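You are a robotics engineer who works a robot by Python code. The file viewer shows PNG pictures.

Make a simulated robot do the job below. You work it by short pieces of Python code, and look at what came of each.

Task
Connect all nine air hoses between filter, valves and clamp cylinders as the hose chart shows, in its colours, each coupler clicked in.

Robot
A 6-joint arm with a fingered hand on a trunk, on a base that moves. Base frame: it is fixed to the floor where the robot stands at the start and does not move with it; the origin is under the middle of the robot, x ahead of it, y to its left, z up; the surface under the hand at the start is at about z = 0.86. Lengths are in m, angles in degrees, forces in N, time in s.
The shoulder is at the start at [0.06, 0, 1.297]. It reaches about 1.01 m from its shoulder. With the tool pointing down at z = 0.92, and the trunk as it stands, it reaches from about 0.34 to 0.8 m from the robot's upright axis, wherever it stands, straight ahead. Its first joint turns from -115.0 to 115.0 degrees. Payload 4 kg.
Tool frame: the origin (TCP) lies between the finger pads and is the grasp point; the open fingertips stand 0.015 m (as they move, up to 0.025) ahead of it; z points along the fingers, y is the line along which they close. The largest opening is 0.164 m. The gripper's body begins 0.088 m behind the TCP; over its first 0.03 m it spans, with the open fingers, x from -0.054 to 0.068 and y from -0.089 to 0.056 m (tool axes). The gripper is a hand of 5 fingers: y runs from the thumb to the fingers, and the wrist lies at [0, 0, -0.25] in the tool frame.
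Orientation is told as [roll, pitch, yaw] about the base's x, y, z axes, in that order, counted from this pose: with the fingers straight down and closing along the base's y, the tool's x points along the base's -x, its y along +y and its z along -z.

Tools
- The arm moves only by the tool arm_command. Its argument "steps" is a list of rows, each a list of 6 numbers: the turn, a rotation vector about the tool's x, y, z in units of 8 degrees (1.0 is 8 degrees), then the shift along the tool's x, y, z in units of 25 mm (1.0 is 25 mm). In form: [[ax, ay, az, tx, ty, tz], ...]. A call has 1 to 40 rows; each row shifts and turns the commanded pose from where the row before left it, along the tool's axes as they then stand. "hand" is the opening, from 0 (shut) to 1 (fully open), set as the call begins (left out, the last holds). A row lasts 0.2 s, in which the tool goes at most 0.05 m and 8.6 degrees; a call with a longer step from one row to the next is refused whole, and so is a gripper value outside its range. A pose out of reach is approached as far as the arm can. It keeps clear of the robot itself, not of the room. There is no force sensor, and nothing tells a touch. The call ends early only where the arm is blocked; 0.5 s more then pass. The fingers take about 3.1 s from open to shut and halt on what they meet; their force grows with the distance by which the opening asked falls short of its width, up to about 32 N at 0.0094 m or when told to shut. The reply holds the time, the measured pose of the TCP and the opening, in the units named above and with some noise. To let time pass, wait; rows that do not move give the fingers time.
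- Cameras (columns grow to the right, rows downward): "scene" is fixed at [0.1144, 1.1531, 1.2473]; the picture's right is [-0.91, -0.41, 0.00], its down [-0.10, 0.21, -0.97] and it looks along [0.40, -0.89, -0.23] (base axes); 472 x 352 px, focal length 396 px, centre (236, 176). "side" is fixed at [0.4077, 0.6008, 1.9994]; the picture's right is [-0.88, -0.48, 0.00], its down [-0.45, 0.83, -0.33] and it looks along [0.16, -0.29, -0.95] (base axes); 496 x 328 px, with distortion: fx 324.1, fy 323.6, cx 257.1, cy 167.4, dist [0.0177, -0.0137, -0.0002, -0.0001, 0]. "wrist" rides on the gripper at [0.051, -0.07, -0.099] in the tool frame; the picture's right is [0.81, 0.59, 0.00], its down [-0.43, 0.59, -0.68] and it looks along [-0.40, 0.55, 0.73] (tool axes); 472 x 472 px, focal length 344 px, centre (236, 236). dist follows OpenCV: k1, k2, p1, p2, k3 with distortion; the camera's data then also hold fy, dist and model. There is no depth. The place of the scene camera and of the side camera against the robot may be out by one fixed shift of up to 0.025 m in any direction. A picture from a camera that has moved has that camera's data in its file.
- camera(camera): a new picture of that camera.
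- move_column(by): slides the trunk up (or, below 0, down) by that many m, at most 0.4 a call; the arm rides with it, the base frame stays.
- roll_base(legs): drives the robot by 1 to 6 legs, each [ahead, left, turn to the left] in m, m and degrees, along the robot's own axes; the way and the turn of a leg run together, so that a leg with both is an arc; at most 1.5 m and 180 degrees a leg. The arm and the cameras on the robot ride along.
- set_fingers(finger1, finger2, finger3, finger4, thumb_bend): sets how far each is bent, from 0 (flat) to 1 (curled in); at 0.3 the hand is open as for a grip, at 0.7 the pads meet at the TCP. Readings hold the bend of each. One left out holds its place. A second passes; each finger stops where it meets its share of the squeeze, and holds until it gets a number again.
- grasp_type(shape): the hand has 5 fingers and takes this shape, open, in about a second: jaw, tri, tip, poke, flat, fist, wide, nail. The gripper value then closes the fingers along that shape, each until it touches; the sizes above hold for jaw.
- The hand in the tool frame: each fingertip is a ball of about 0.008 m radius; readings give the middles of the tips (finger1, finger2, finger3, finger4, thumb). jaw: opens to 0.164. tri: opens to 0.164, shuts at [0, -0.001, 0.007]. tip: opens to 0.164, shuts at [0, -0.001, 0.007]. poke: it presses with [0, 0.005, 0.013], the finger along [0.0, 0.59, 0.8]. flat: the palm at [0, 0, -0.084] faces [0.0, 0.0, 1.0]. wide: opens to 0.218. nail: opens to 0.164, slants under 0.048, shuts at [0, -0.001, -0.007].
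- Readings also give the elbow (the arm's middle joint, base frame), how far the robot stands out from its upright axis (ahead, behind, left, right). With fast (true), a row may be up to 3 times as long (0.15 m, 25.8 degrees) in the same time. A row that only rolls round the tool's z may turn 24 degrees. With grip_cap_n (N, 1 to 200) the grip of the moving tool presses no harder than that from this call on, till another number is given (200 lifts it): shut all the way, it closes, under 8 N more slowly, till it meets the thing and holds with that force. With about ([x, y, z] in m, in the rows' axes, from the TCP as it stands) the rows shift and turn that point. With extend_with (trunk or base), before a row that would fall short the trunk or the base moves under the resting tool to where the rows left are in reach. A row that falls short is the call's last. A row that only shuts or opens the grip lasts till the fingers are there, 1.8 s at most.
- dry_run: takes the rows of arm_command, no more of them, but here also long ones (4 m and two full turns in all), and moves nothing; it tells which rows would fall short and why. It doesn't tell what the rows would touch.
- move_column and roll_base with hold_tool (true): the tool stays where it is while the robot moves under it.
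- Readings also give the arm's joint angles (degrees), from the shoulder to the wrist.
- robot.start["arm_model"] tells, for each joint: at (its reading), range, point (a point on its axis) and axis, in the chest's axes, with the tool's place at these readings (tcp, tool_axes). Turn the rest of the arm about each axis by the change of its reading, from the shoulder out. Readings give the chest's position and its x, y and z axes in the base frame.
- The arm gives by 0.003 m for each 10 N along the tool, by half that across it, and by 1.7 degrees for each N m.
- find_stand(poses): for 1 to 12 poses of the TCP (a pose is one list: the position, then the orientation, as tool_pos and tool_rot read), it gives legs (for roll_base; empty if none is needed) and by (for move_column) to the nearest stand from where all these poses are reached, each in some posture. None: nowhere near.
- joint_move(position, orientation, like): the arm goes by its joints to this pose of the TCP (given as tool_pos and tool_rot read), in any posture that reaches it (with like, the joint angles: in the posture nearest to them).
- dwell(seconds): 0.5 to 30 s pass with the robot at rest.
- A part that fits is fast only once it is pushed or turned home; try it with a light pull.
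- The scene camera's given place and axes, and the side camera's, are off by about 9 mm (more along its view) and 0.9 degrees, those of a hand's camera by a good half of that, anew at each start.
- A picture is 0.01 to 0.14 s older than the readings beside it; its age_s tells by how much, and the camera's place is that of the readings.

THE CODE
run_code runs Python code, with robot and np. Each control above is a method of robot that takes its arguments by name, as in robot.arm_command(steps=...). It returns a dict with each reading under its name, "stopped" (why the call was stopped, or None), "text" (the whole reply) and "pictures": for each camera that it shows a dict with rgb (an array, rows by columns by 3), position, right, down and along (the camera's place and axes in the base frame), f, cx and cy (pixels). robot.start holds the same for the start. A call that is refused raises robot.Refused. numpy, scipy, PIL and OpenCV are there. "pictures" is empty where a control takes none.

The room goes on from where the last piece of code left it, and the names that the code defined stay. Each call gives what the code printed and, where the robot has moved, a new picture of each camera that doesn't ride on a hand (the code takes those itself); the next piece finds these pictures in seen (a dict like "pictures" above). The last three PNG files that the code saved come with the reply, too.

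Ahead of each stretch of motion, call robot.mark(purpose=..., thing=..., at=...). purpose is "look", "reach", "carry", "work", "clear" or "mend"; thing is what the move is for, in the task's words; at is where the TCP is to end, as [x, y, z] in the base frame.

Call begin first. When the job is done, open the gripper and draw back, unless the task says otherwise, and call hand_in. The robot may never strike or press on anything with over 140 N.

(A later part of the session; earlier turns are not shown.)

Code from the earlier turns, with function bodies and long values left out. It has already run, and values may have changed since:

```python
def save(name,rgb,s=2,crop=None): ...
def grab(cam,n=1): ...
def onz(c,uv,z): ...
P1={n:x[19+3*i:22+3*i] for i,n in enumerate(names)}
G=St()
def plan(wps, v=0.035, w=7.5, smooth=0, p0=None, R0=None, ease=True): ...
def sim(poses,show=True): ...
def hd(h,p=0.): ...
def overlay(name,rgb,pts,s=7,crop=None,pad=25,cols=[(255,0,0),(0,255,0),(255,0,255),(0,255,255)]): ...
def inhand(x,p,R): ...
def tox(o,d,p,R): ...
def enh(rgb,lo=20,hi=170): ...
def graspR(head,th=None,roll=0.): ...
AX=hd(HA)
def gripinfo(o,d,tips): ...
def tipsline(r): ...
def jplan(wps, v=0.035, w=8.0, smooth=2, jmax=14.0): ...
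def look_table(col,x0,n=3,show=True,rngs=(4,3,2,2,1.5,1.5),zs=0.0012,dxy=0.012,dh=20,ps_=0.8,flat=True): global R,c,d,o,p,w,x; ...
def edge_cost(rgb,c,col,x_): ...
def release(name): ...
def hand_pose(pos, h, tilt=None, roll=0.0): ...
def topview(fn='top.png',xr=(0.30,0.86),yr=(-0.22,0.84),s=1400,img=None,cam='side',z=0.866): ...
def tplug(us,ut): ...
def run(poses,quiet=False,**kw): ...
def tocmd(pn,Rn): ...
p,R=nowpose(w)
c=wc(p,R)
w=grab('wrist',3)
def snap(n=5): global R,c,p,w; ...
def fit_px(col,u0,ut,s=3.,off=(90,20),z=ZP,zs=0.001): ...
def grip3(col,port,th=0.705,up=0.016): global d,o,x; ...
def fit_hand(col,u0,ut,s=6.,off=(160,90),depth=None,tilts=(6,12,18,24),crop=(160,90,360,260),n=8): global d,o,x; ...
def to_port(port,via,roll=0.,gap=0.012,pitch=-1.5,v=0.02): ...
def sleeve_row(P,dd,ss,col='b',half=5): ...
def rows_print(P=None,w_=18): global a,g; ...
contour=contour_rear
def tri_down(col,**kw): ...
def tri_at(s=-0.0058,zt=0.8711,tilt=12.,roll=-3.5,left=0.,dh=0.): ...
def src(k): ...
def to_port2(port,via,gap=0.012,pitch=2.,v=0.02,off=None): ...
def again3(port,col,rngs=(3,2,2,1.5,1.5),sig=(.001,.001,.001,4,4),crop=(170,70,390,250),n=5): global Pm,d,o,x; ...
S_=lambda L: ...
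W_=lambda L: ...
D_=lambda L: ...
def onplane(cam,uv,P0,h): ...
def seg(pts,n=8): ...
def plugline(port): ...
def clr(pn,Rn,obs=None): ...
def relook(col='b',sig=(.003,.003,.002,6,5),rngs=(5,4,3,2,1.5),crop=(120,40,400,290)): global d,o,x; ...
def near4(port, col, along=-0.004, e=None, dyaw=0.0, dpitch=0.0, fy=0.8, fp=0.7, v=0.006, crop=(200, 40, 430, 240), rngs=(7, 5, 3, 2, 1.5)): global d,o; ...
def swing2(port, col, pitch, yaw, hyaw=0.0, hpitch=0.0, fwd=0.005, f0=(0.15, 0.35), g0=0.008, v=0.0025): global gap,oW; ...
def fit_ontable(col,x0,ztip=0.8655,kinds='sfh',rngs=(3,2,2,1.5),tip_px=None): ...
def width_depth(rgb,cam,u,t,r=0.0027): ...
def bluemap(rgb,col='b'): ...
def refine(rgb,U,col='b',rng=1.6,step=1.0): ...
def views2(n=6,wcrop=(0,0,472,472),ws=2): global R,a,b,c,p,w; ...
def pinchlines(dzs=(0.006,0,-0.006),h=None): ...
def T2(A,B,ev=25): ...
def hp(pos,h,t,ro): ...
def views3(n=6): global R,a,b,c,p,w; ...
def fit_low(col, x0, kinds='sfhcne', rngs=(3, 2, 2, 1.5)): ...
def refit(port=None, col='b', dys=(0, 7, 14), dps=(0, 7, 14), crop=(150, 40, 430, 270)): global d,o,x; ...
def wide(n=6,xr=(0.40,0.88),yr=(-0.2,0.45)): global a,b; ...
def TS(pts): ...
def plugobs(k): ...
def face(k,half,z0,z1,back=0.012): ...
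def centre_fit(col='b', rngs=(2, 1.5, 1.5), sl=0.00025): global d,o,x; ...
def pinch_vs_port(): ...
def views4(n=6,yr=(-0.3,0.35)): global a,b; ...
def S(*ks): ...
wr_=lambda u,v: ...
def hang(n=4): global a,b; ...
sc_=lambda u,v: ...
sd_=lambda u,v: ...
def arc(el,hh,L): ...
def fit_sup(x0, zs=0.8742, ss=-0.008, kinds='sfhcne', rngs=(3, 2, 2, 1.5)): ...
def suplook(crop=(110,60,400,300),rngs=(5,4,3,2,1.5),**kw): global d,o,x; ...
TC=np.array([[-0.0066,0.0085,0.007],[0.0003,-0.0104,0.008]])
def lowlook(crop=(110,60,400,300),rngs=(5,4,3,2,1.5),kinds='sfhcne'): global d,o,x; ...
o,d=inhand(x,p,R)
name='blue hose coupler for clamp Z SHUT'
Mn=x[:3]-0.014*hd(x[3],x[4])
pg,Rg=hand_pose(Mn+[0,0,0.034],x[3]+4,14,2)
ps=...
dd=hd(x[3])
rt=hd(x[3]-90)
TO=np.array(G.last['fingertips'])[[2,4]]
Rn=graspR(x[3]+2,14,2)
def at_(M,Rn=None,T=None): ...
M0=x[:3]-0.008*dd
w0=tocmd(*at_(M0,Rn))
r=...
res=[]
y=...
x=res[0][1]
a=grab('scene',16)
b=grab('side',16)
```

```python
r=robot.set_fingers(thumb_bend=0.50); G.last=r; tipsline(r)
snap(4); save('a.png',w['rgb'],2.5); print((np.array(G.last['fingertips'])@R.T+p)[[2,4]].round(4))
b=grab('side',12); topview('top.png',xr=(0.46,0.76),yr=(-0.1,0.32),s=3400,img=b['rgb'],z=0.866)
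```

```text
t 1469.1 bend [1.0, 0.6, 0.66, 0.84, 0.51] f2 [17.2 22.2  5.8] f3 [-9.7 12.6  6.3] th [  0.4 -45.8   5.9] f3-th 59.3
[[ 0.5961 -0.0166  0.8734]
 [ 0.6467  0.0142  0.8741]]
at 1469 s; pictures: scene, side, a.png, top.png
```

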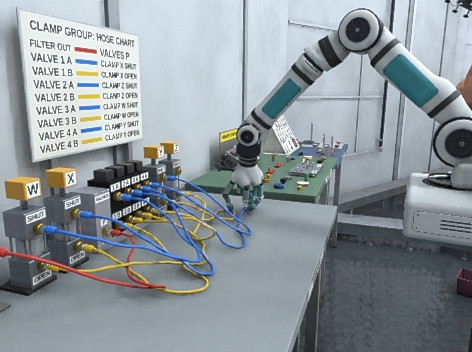

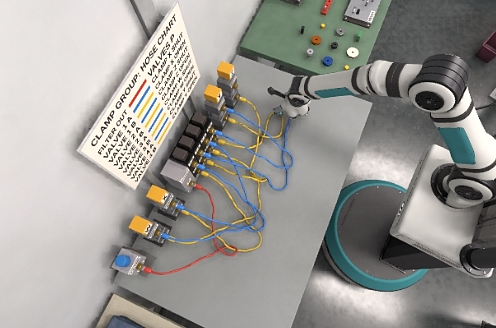

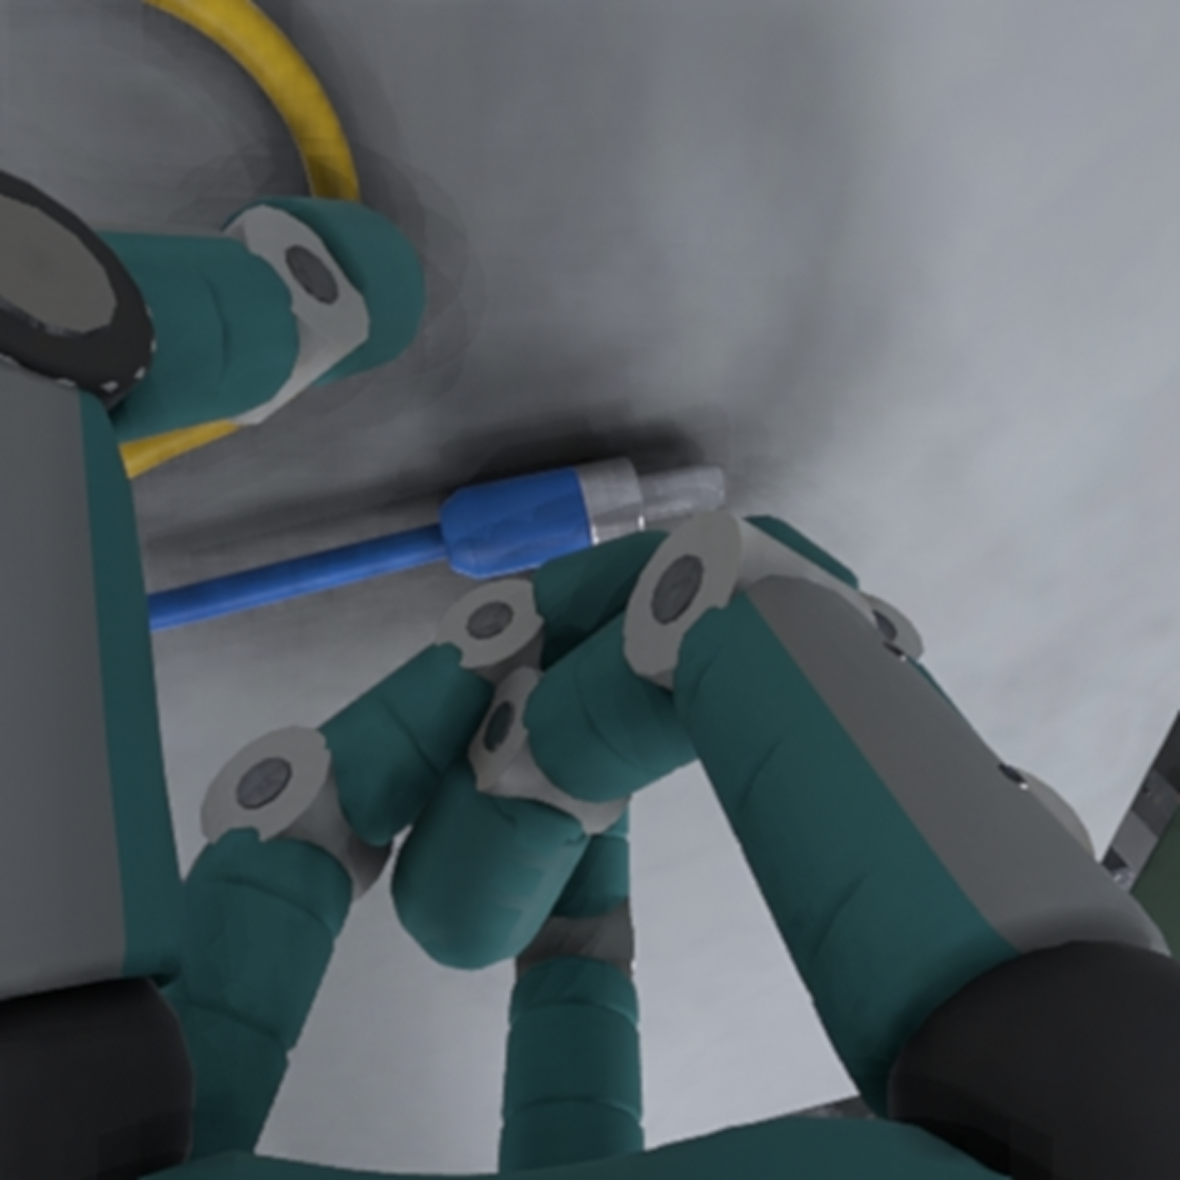

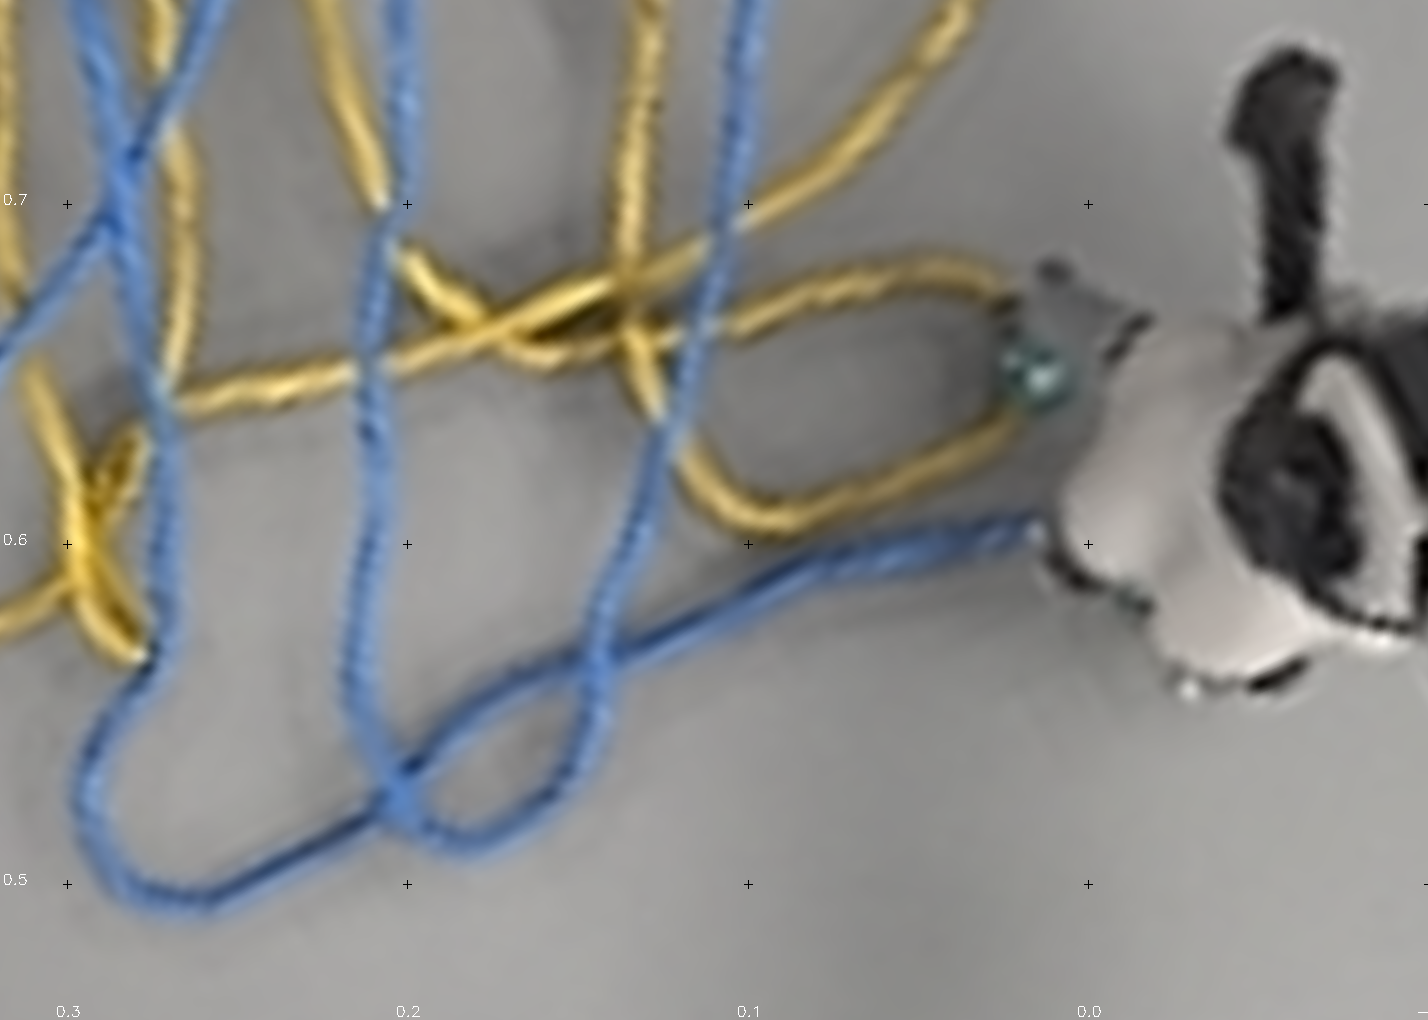

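```python
x=fit_low('b',x,rngs=(4,3,2,1.5)); print(x.round(4))
M=x[:3]-0.0305*hd(x[3]); M[2]=0.8703
Rn=graspR(x[3]+3,14,2); pn=M-Rn@TC.mean(0)
robot.mark(purpose='reach',thing=name,at=[float(v) for v in pn])
ps=plan([(G.p+[0,0,0.008],G.R,0.005),(pn+[0,0,0.012],Rn,0.007)],w=4,smooth=0.6); Q,e=sim(ps); r=run(ps)
r=robot.set_fingers(thumb_bend=0.667); G.last=r; tipsline(r)
lowlook(rngs=(6,5,4,3,2,1.5),crop=(60,20,400,300))
b=grab('side',12); topview('top.png',xr=(0.46,0.76),yr=(-0.1,0.32),s=3400,img=b['rgb'],z=0.866)
```

```text
[  0.6104  -0.0182   0.8687 -80.1747  -0.5609]
rows 6 min [ -0.  37.   0.  98. -20.  38. 152.] max [  2.  38.   0.  99. -20.  41. 165.] end [ -0.  38.   0.  98. -20.  41. 165.] err 0.0 maxstep 3.6
t 1470.7 stopped None pos [0.606, 0.0095, 0.8886] err mm [ 0.7 -1.  -1.8] deg [ 0.4 -0.4  0.1] q [0.0, 37.4, 0.0, 98.0, -19.9, 40.7, 164.3]
t 1471.6 bend [1.0, 0.6, 0.66, 0.84, 0.66] f2 [17.2 22.2  5.8] f3 [-9.7 12.6  6.3] th [  0.3 -17.5   7.5] f3-th 31.7
[  0.609   -0.0185   0.8688 -77.6382  -1.5708] pinch [0.6062 0.0106 0.8808] [0.8803 0.8806] off [ 0.7 -1.3 -2. ]
f2 s -4.1 left -11.6 up 19.2 (22.4); f3 s -31.6 left -11.1 up 11.2 (15.8); th s -31.5 left 20.6 up 10.1 (22.9); 
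a.png crop (60, 20, 400, 300) s 4
at 1472 s; pictures: scene, side, a.png, top.png
```

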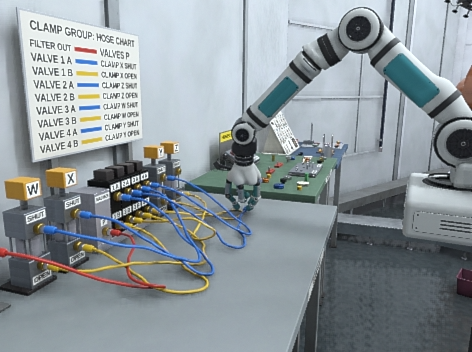

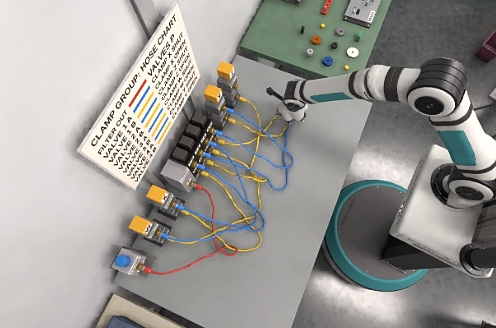

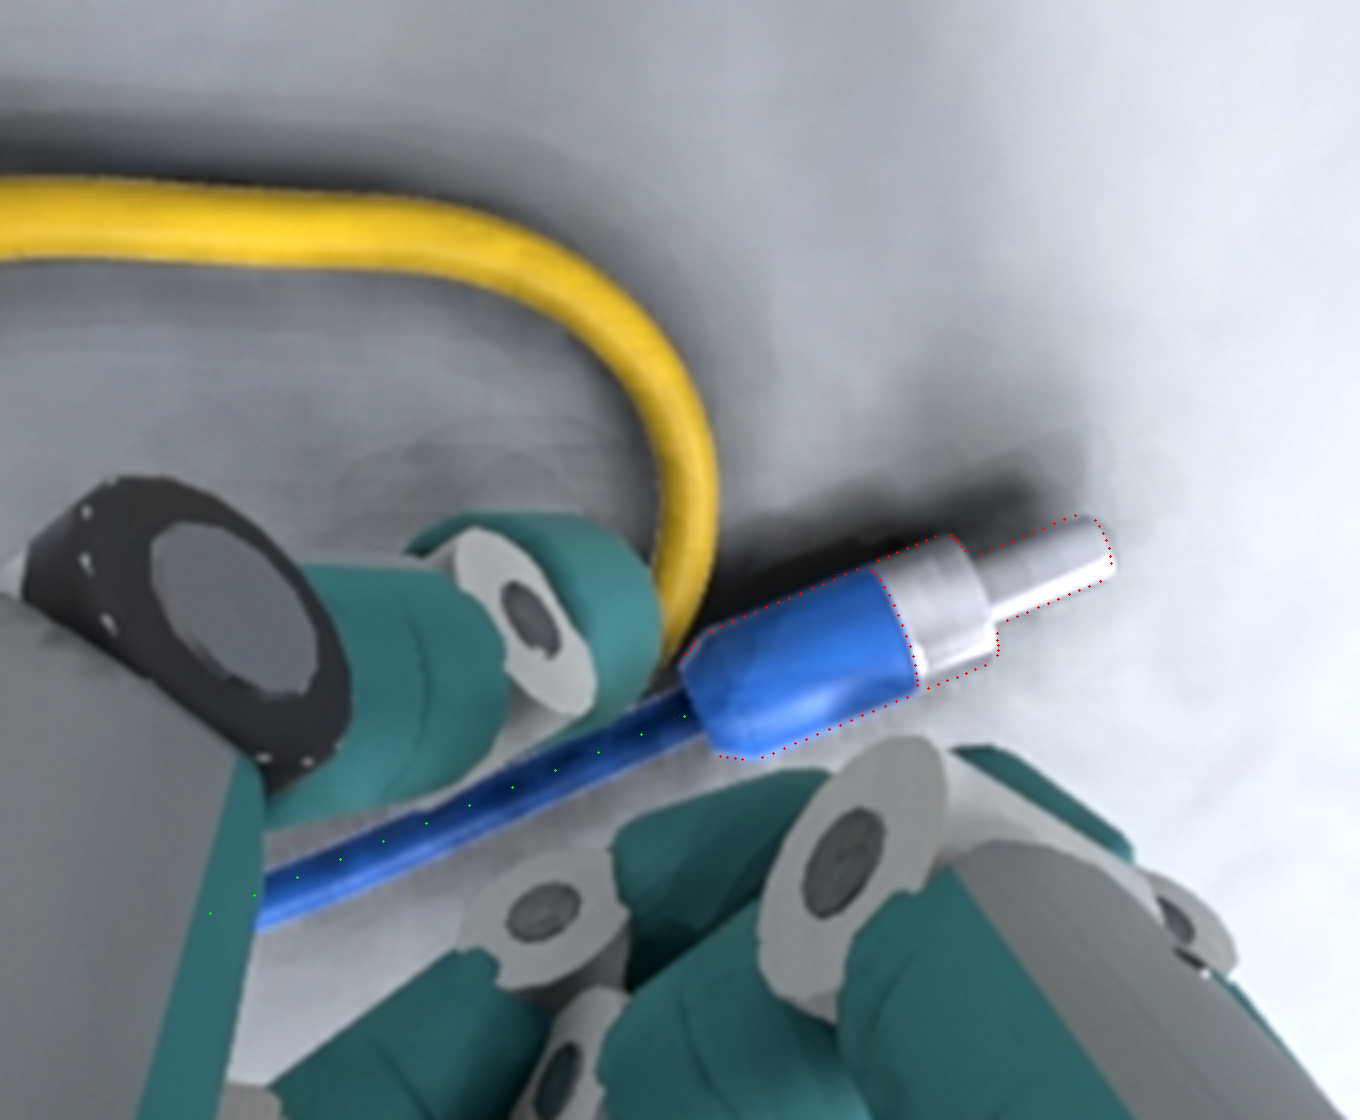

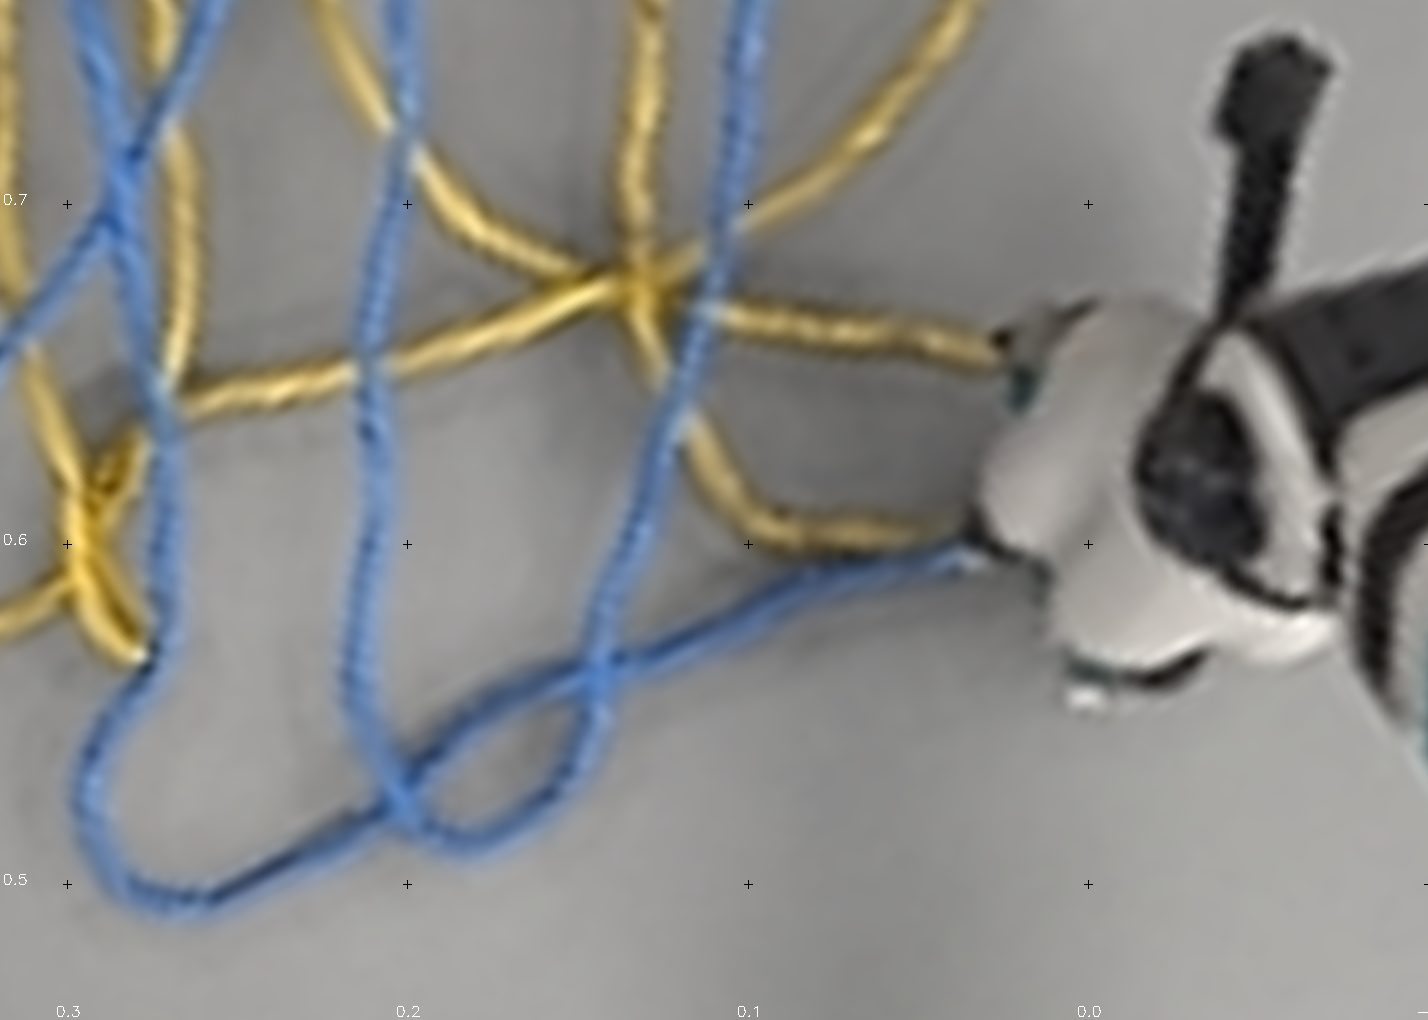

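```python
Yp=np.array([onz(c,np.array(u)/4+[60,20],0.8647) for u in ((100,218),(400,232),(540,275),(645,370),(688,490),(680,600),(655,670))])
dd=hd(x[3]); lf=hd(x[3]+90); print(Yp.round(4)[:,:2].tolist()); print((np.stack([(Yp-x[:3])@dd,(Yp-x[:3])@lf],1)*1e3).round(1).tolist())
a=grab('scene',16); save('b.png',a['rgb'],16,(195,175,275,235))
```

```text
[[0.6587, 0.0477], [0.6542, 0.0237], [0.649, 0.0123], [0.6392, 0.0039], [0.6268, 0.001], [0.6151, 0.0032], [0.6075, 0.0068]]
[[-54.1, 62.7], [-31.6, 53.2], [-21.6, 45.7], [-15.4, 34.3], [-15.3, 21.5], [-19.9, 10.6], [-25.1, 3.9]]
at 1472 s; pictures: b.png
```

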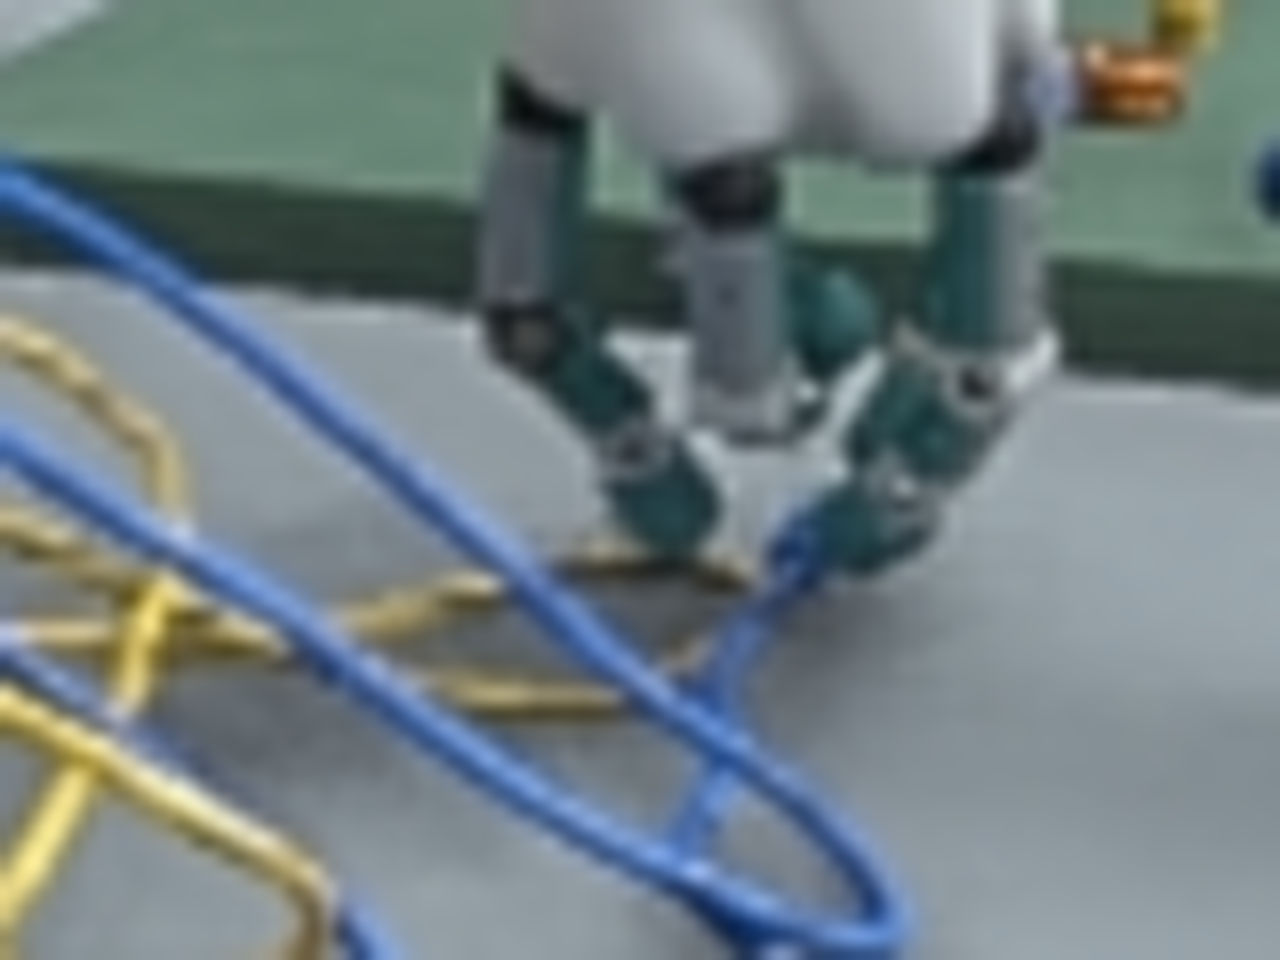

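```python
r=run(plan([(G.p-lf*0.0042+[0,0,-0.003],G.R,0.004),(G.p-lf*0.0042+[0,0,-0.0093],G.R,0.003)],smooth=0.6),grip_cap_n=8); tipsline(r)
lowlook(rngs=(5,4,3,2,1.5))
```

```text
t 1472.6 stopped None pos [0.6026, 0.0084, 0.8809] err mm [ 1.4 -1.2 -0.2] deg [ 0.3 -0.4  0.1] q [0.0, 37.8, 0.0, 99.0, -20.4, 39.4, 164.8]
t 1472.6 bend [1.0, 0.6, 0.66, 0.84, 0.66] f2 [17.2 22.2  5.8] f3 [-9.7 12.6  6.3] th [ -0.3 -15.9   6.9] f3-th 30.0
[  0.6095  -0.0199   0.869  -77.2867  -2.5263] pinch [0.6021 0.0101 0.8733] [0.8728 0.8735] off [ 0.7 -1.  -0.3]
f2 s -6.0 left -16.3 up 11.5 (19.9); f3 s -33.2 left -15.6 up 2.9 (15.9); th s -33.1 left 14.4 up 2.4 (14.6); 
a.png crop (110, 60, 400, 300) s 4
at 1473 s; pictures: scene, side, a.png
```

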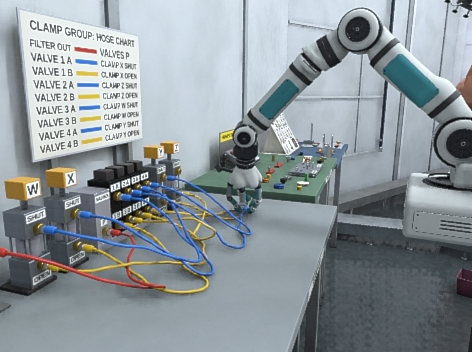

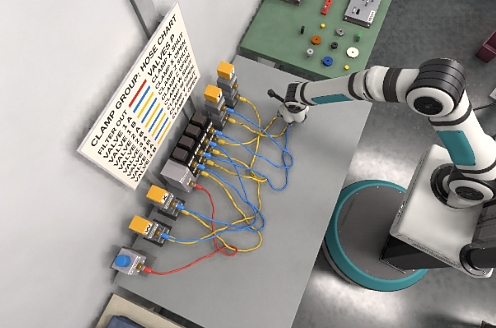

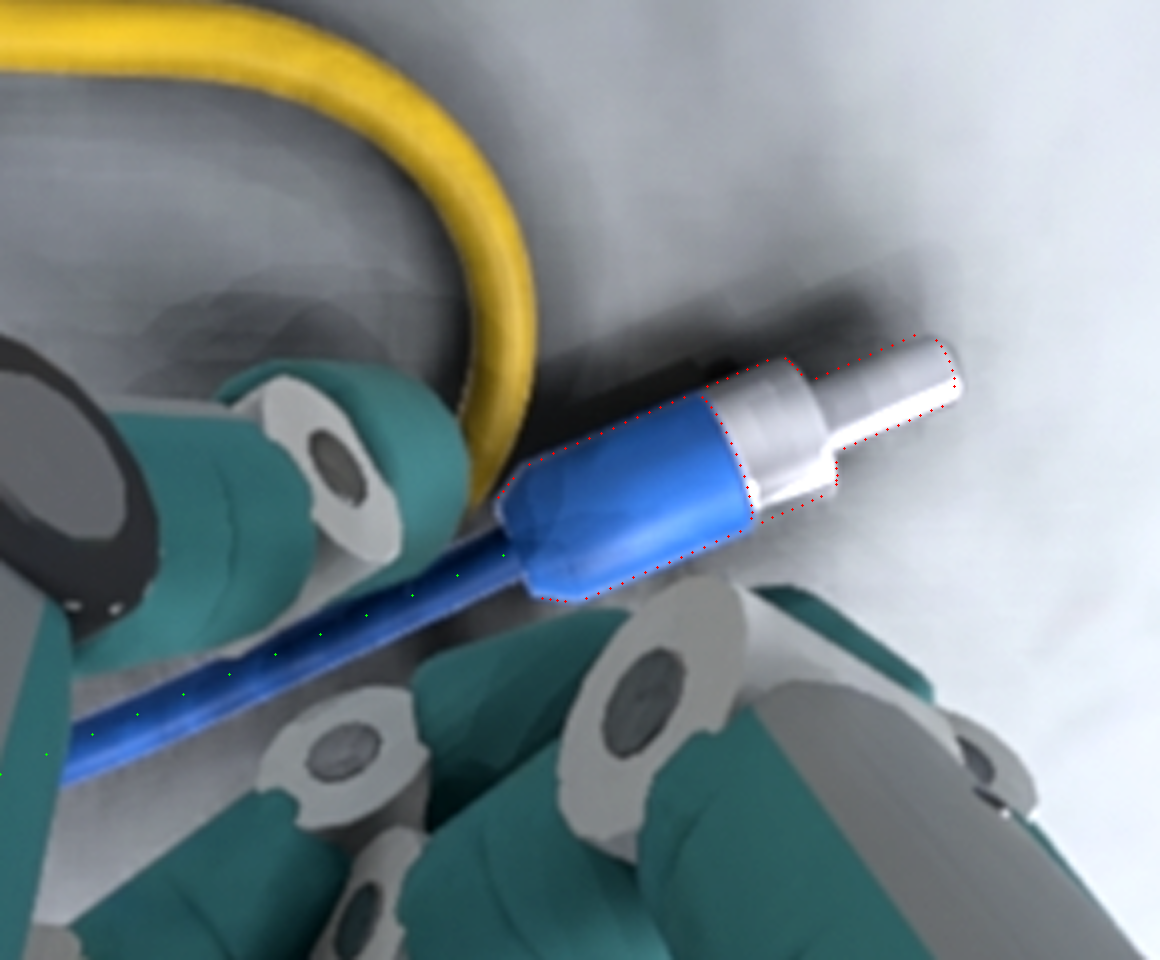

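```python
def ypts(us,crop=(110,60),s=4,z=0.8647):
    Yp=np.array([onz(c,np.array(u)/s+crop,z) for u in us]); dd=hd(x[3]); lf=hd(x[3]+90); print((np.stack([(Yp-x[:3])@dd,(Yp-x[:3])@lf],1)*1e3).round(1).tolist()); return Yp
ypts(((330,70),(450,180),(505,330),(497,440),(478,495)))
r=run(plan([(G.p-lf*0.0005+hd(x[3])*0.0005+[0,0,-0.0024],G.R,0.0015)])); tipsline(r)
lowlook(rngs=(5,4,3,2,1.5))
```

```text
[[-22.6, 46.8], [-16.2, 34.7], [-15.9, 19.8], [-20.2, 9.4], [-24.0, 4.5]]
t 1473.5 stopped None pos [0.6011, 0.0095, 0.8777] err mm [ 0.3  0.5 -1. ] deg [ 0.4 -0.5  0.2] q [0.1, 38.0, 0.0, 99.1, -20.5, 39.1, 164.9]
t 1473.5 bend [1.0, 0.6, 0.66, 0.84, 0.66] f2 [17.2 22.2  5.8] f3 [-8.9 12.5  6. ] th [ -0.3 -15.9   6.9] f3-th 29.7
[  0.6104  -0.0184   0.8689 -76.699   -1.8806] pinch [0.6016 0.0103 0.8699] [0.8699 0.8702] off [ 0.6 -0.1 -1.2]
f2 s -5.0 left -18.0 up 8.4 (19.8); f3 s -31.7 left -16.7 up 0.7 (16.7); th s -31.9 left 13.0 up -0.3 (13.0); 
a.png crop (110, 60, 400, 300) s 4
at 1474 s; pictures: scene, side, a.png
```

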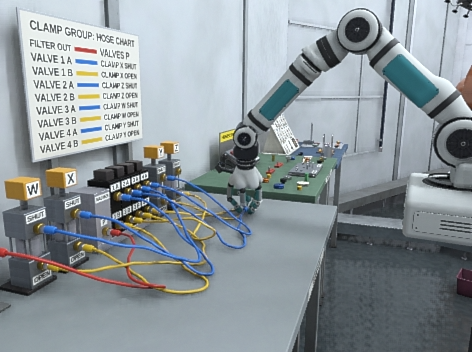

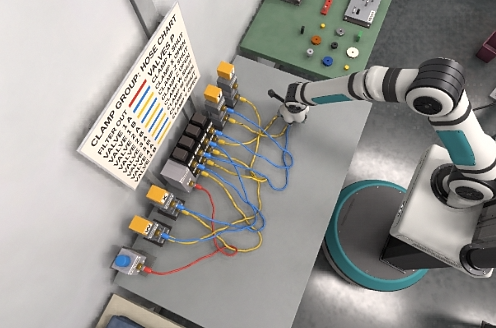

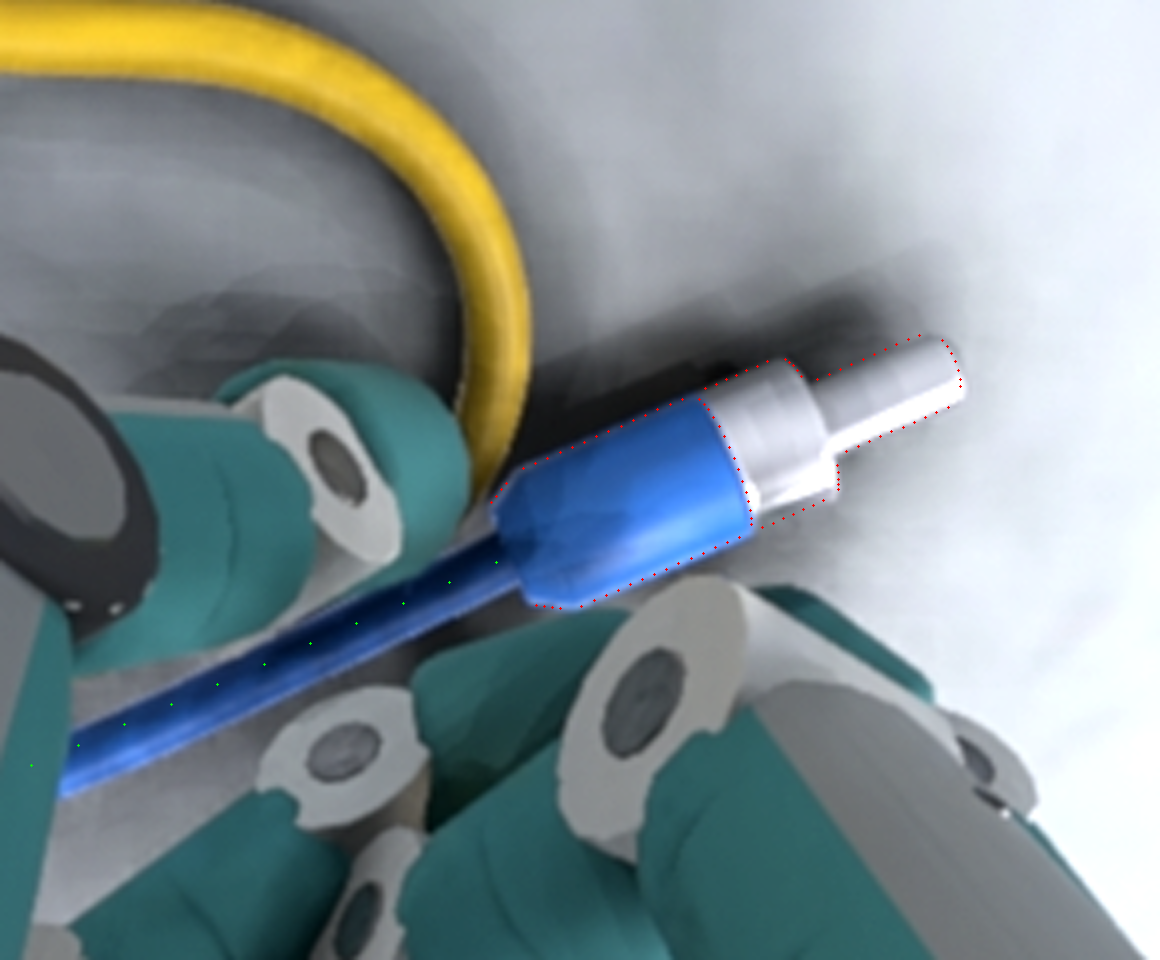

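```python
r=run(plan([(G.p+lf*0.0008+[0,0,0.0008],G.R,0.0015)])); tipsline(r); snap(3); print((np.array(G.last['fingertips'])@R.T+p)[[2,4],2].round(4))
r=robot.set_fingers(finger3=0.714,thumb_bend=0.707); G.last=r; tipsline(r)
lowlook(rngs=(6,5,4,3,2,1.5)); save('b.png',enh(w['rgb'],5,170),4,(110,60,400,300))
```

```text
t 1473.8 stopped None pos [0.6012, 0.0096, 0.8777] err mm [-0.4  0.4 -1.8] deg [ 0.4 -0.5  0.2] q [0.1, 38.0, 0.0, 99.1, -20.5, 39.1, 164.9]
t 1473.8 bend [1.0, 0.6, 0.66, 0.84, 0.66] f2 [17.2 22.2  5.8] f3 [-8.9 12.5  6. ] th [ -0.3 -15.9   6.9] f3-th 29.7
[0.8699 0.8702]
t 1475.1 bend [1.0, 0.6, 0.68, 0.84, 0.72] f2 [17.2 22.2  5.8] f3 [-5.3  8.8  7.1] th [ 0.4 -9.   7.6] f3-th 18.7
[  0.6087  -0.0207   0.8691 -73.5469  -3.7915] pinch [0.6022 0.0105 0.8725] [0.8721 0.8725] off [ 0.4 -0.1  0.6]
f2 s -8.2 left -14.6 up 10.3 (17.9); f3 s -31.8 left -7.5 up 1.3 (7.6); th s -30.7 left 11.2 up 0.8 (11.2); 
a.png crop (110, 60, 400, 300) s 4
at 1476 s; pictures: scene, side, a.png, b.png
```

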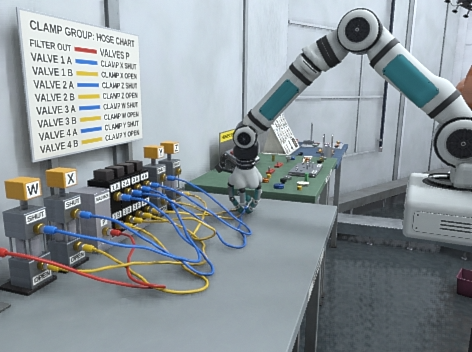

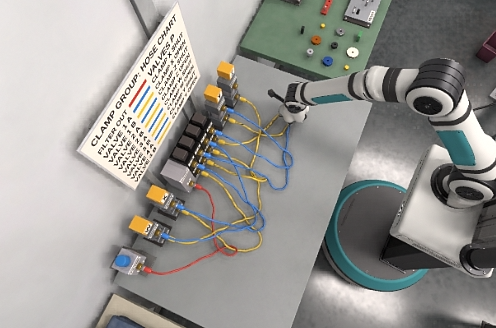

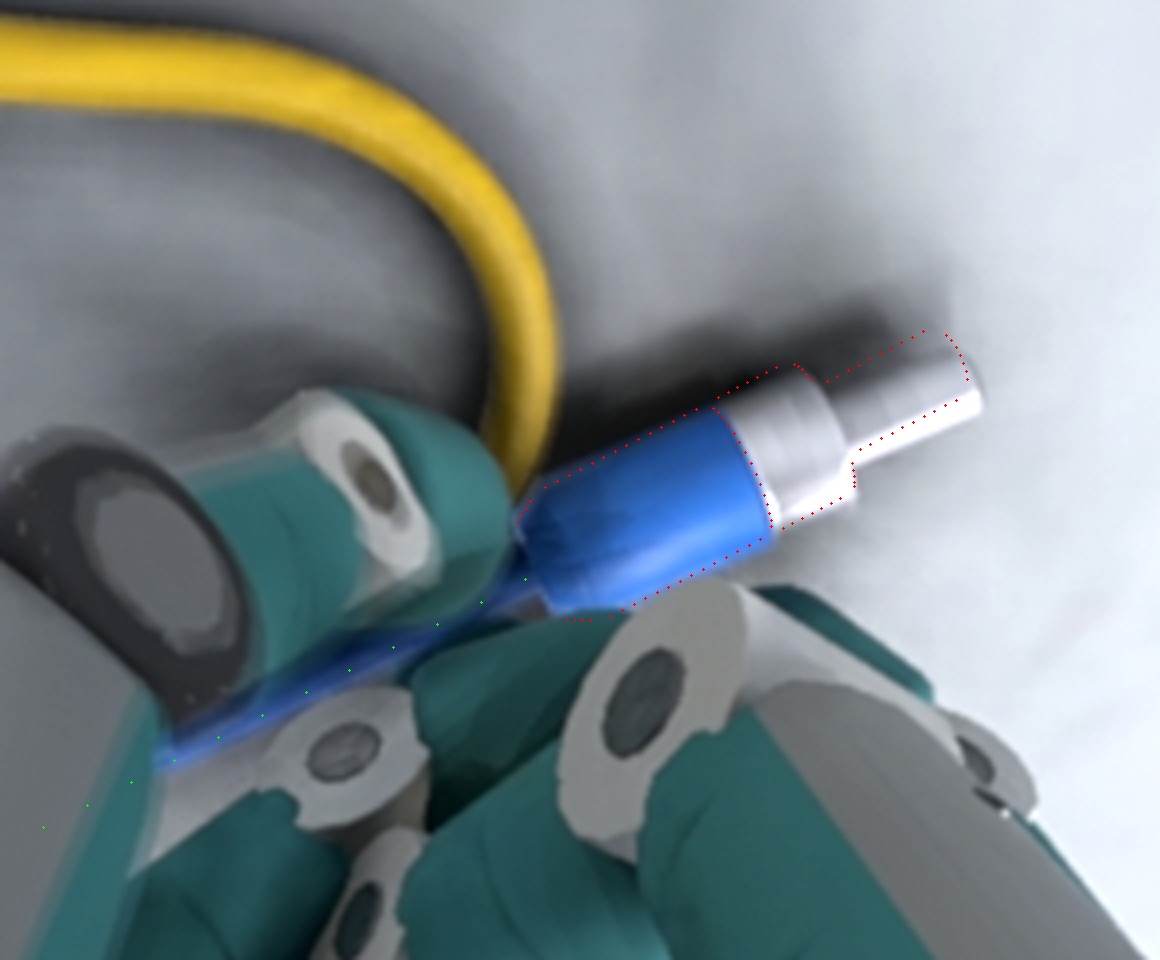

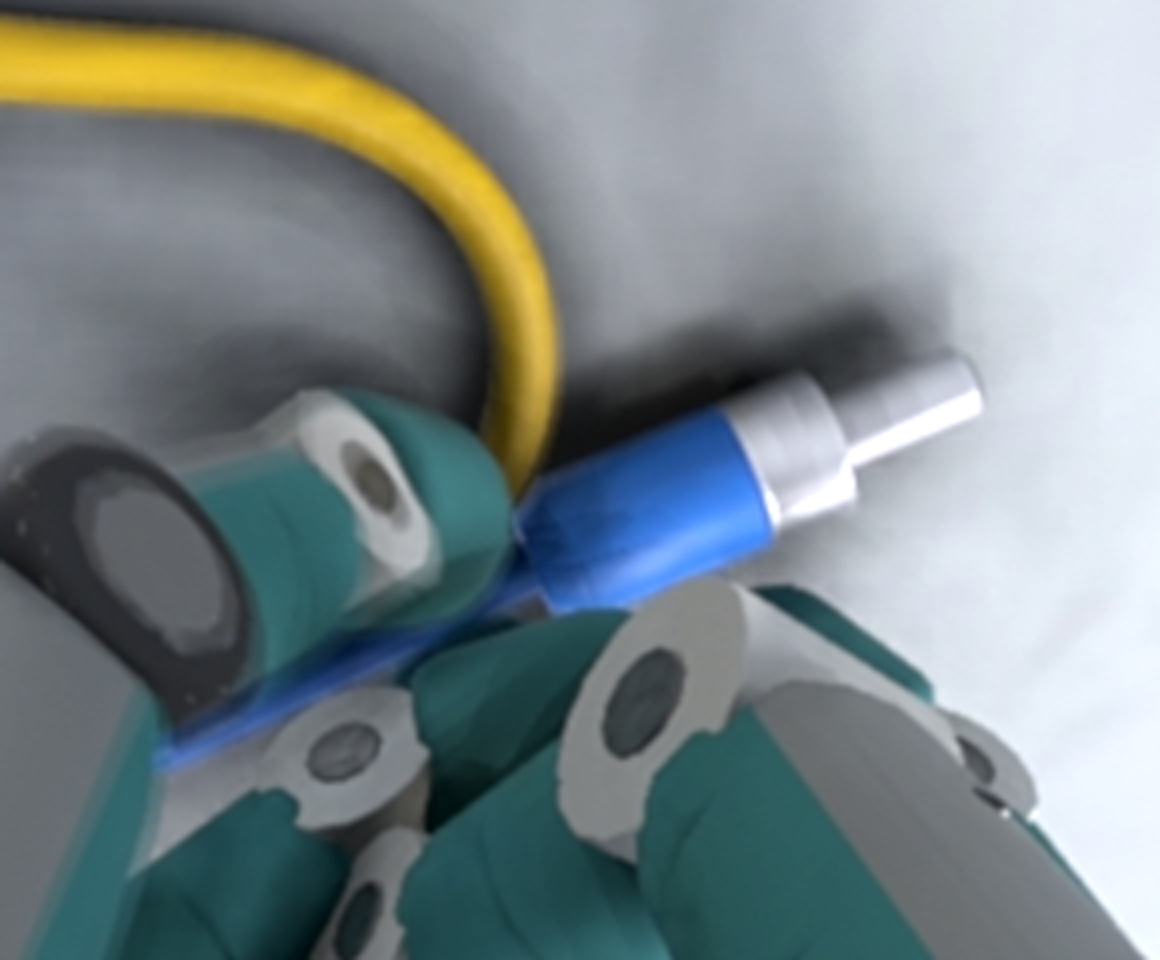

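```python
robot.mark(purpose='carry',thing=name,at=[float(v) for v in P1['ZS']-AX*0.04])
r=run(plan([(G.p+[0,0,0.005],G.R,0.003),(G.p+[0,0,0.014],G.R,0.004)],smooth=0.5)); tipsline(r)
snap(); x=tox(o,d,p,R); x[4]-=4; x[2]-=0.002; x[3]-=2; relook(rngs=(7,5,4,3,2,1.5),crop=(110,60,400,300)); y=centre_fit()
b=grab('side',12); topview('top.png',xr=(0.46,0.76),yr=(-0.1,0.32),s=3400,img=b['rgb'],z=0.866)
```

```text
t 1476.9 stopped None pos [0.6023, 0.0078, 0.8918] err mm [ 0.7 -1.4 -1.7] deg [ 0.4 -0.5  0.2] q [0.0, 36.5, 0.0, 99.0, -19.9, 40.6, 164.1]
t 1476.9 bend [1.0, 0.6, 0.69, 0.84, 0.7] f2 [17.2 22.2  5.8] f3 [-5.9  7.9  7.1] th [-0.3 -9.5  8.1] f3-th 18.3
fit [ 0.6082 -0.0214  0.8799] [-77.4  -6.8] {'s': (28, -0.06), 'f': (15, 0.0), 'h': (4, 0.11), 'c': (13, -0.25), 'n': (20, -0.17), 'e': (6, 0.68), 't': (6, -0.18)} sd [0.17 0.14 0.33 0.28 0.44]
[[-7.8, -15.4, 10.8], [-32.1, -8.8, 0.6], [-32.0, 9.5, 0.5]] [ 0.1 -0.8 -1.1]
f2 s -7.8 left -14.9 up 11.5 (18.8); f3 s -32.1 left -8.8 up 1.0 (8.8); th s -32.0 left 9.5 up 0.1 (9.5); 
a.png crop (110, 60, 400, 300) s 4
centred [  0.6081  -0.0213   0.8799 -77.8225  -7.3775] f2 s -7.7 left -15.0 up 11.4 (18.8); f3 s -32.0 left -9.0 up 0.7 (9.0); th s -32.0 left 9.3 up -0.3 (9.3);
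at 1477 s; pictures: scene, side, a.png, top.png
```

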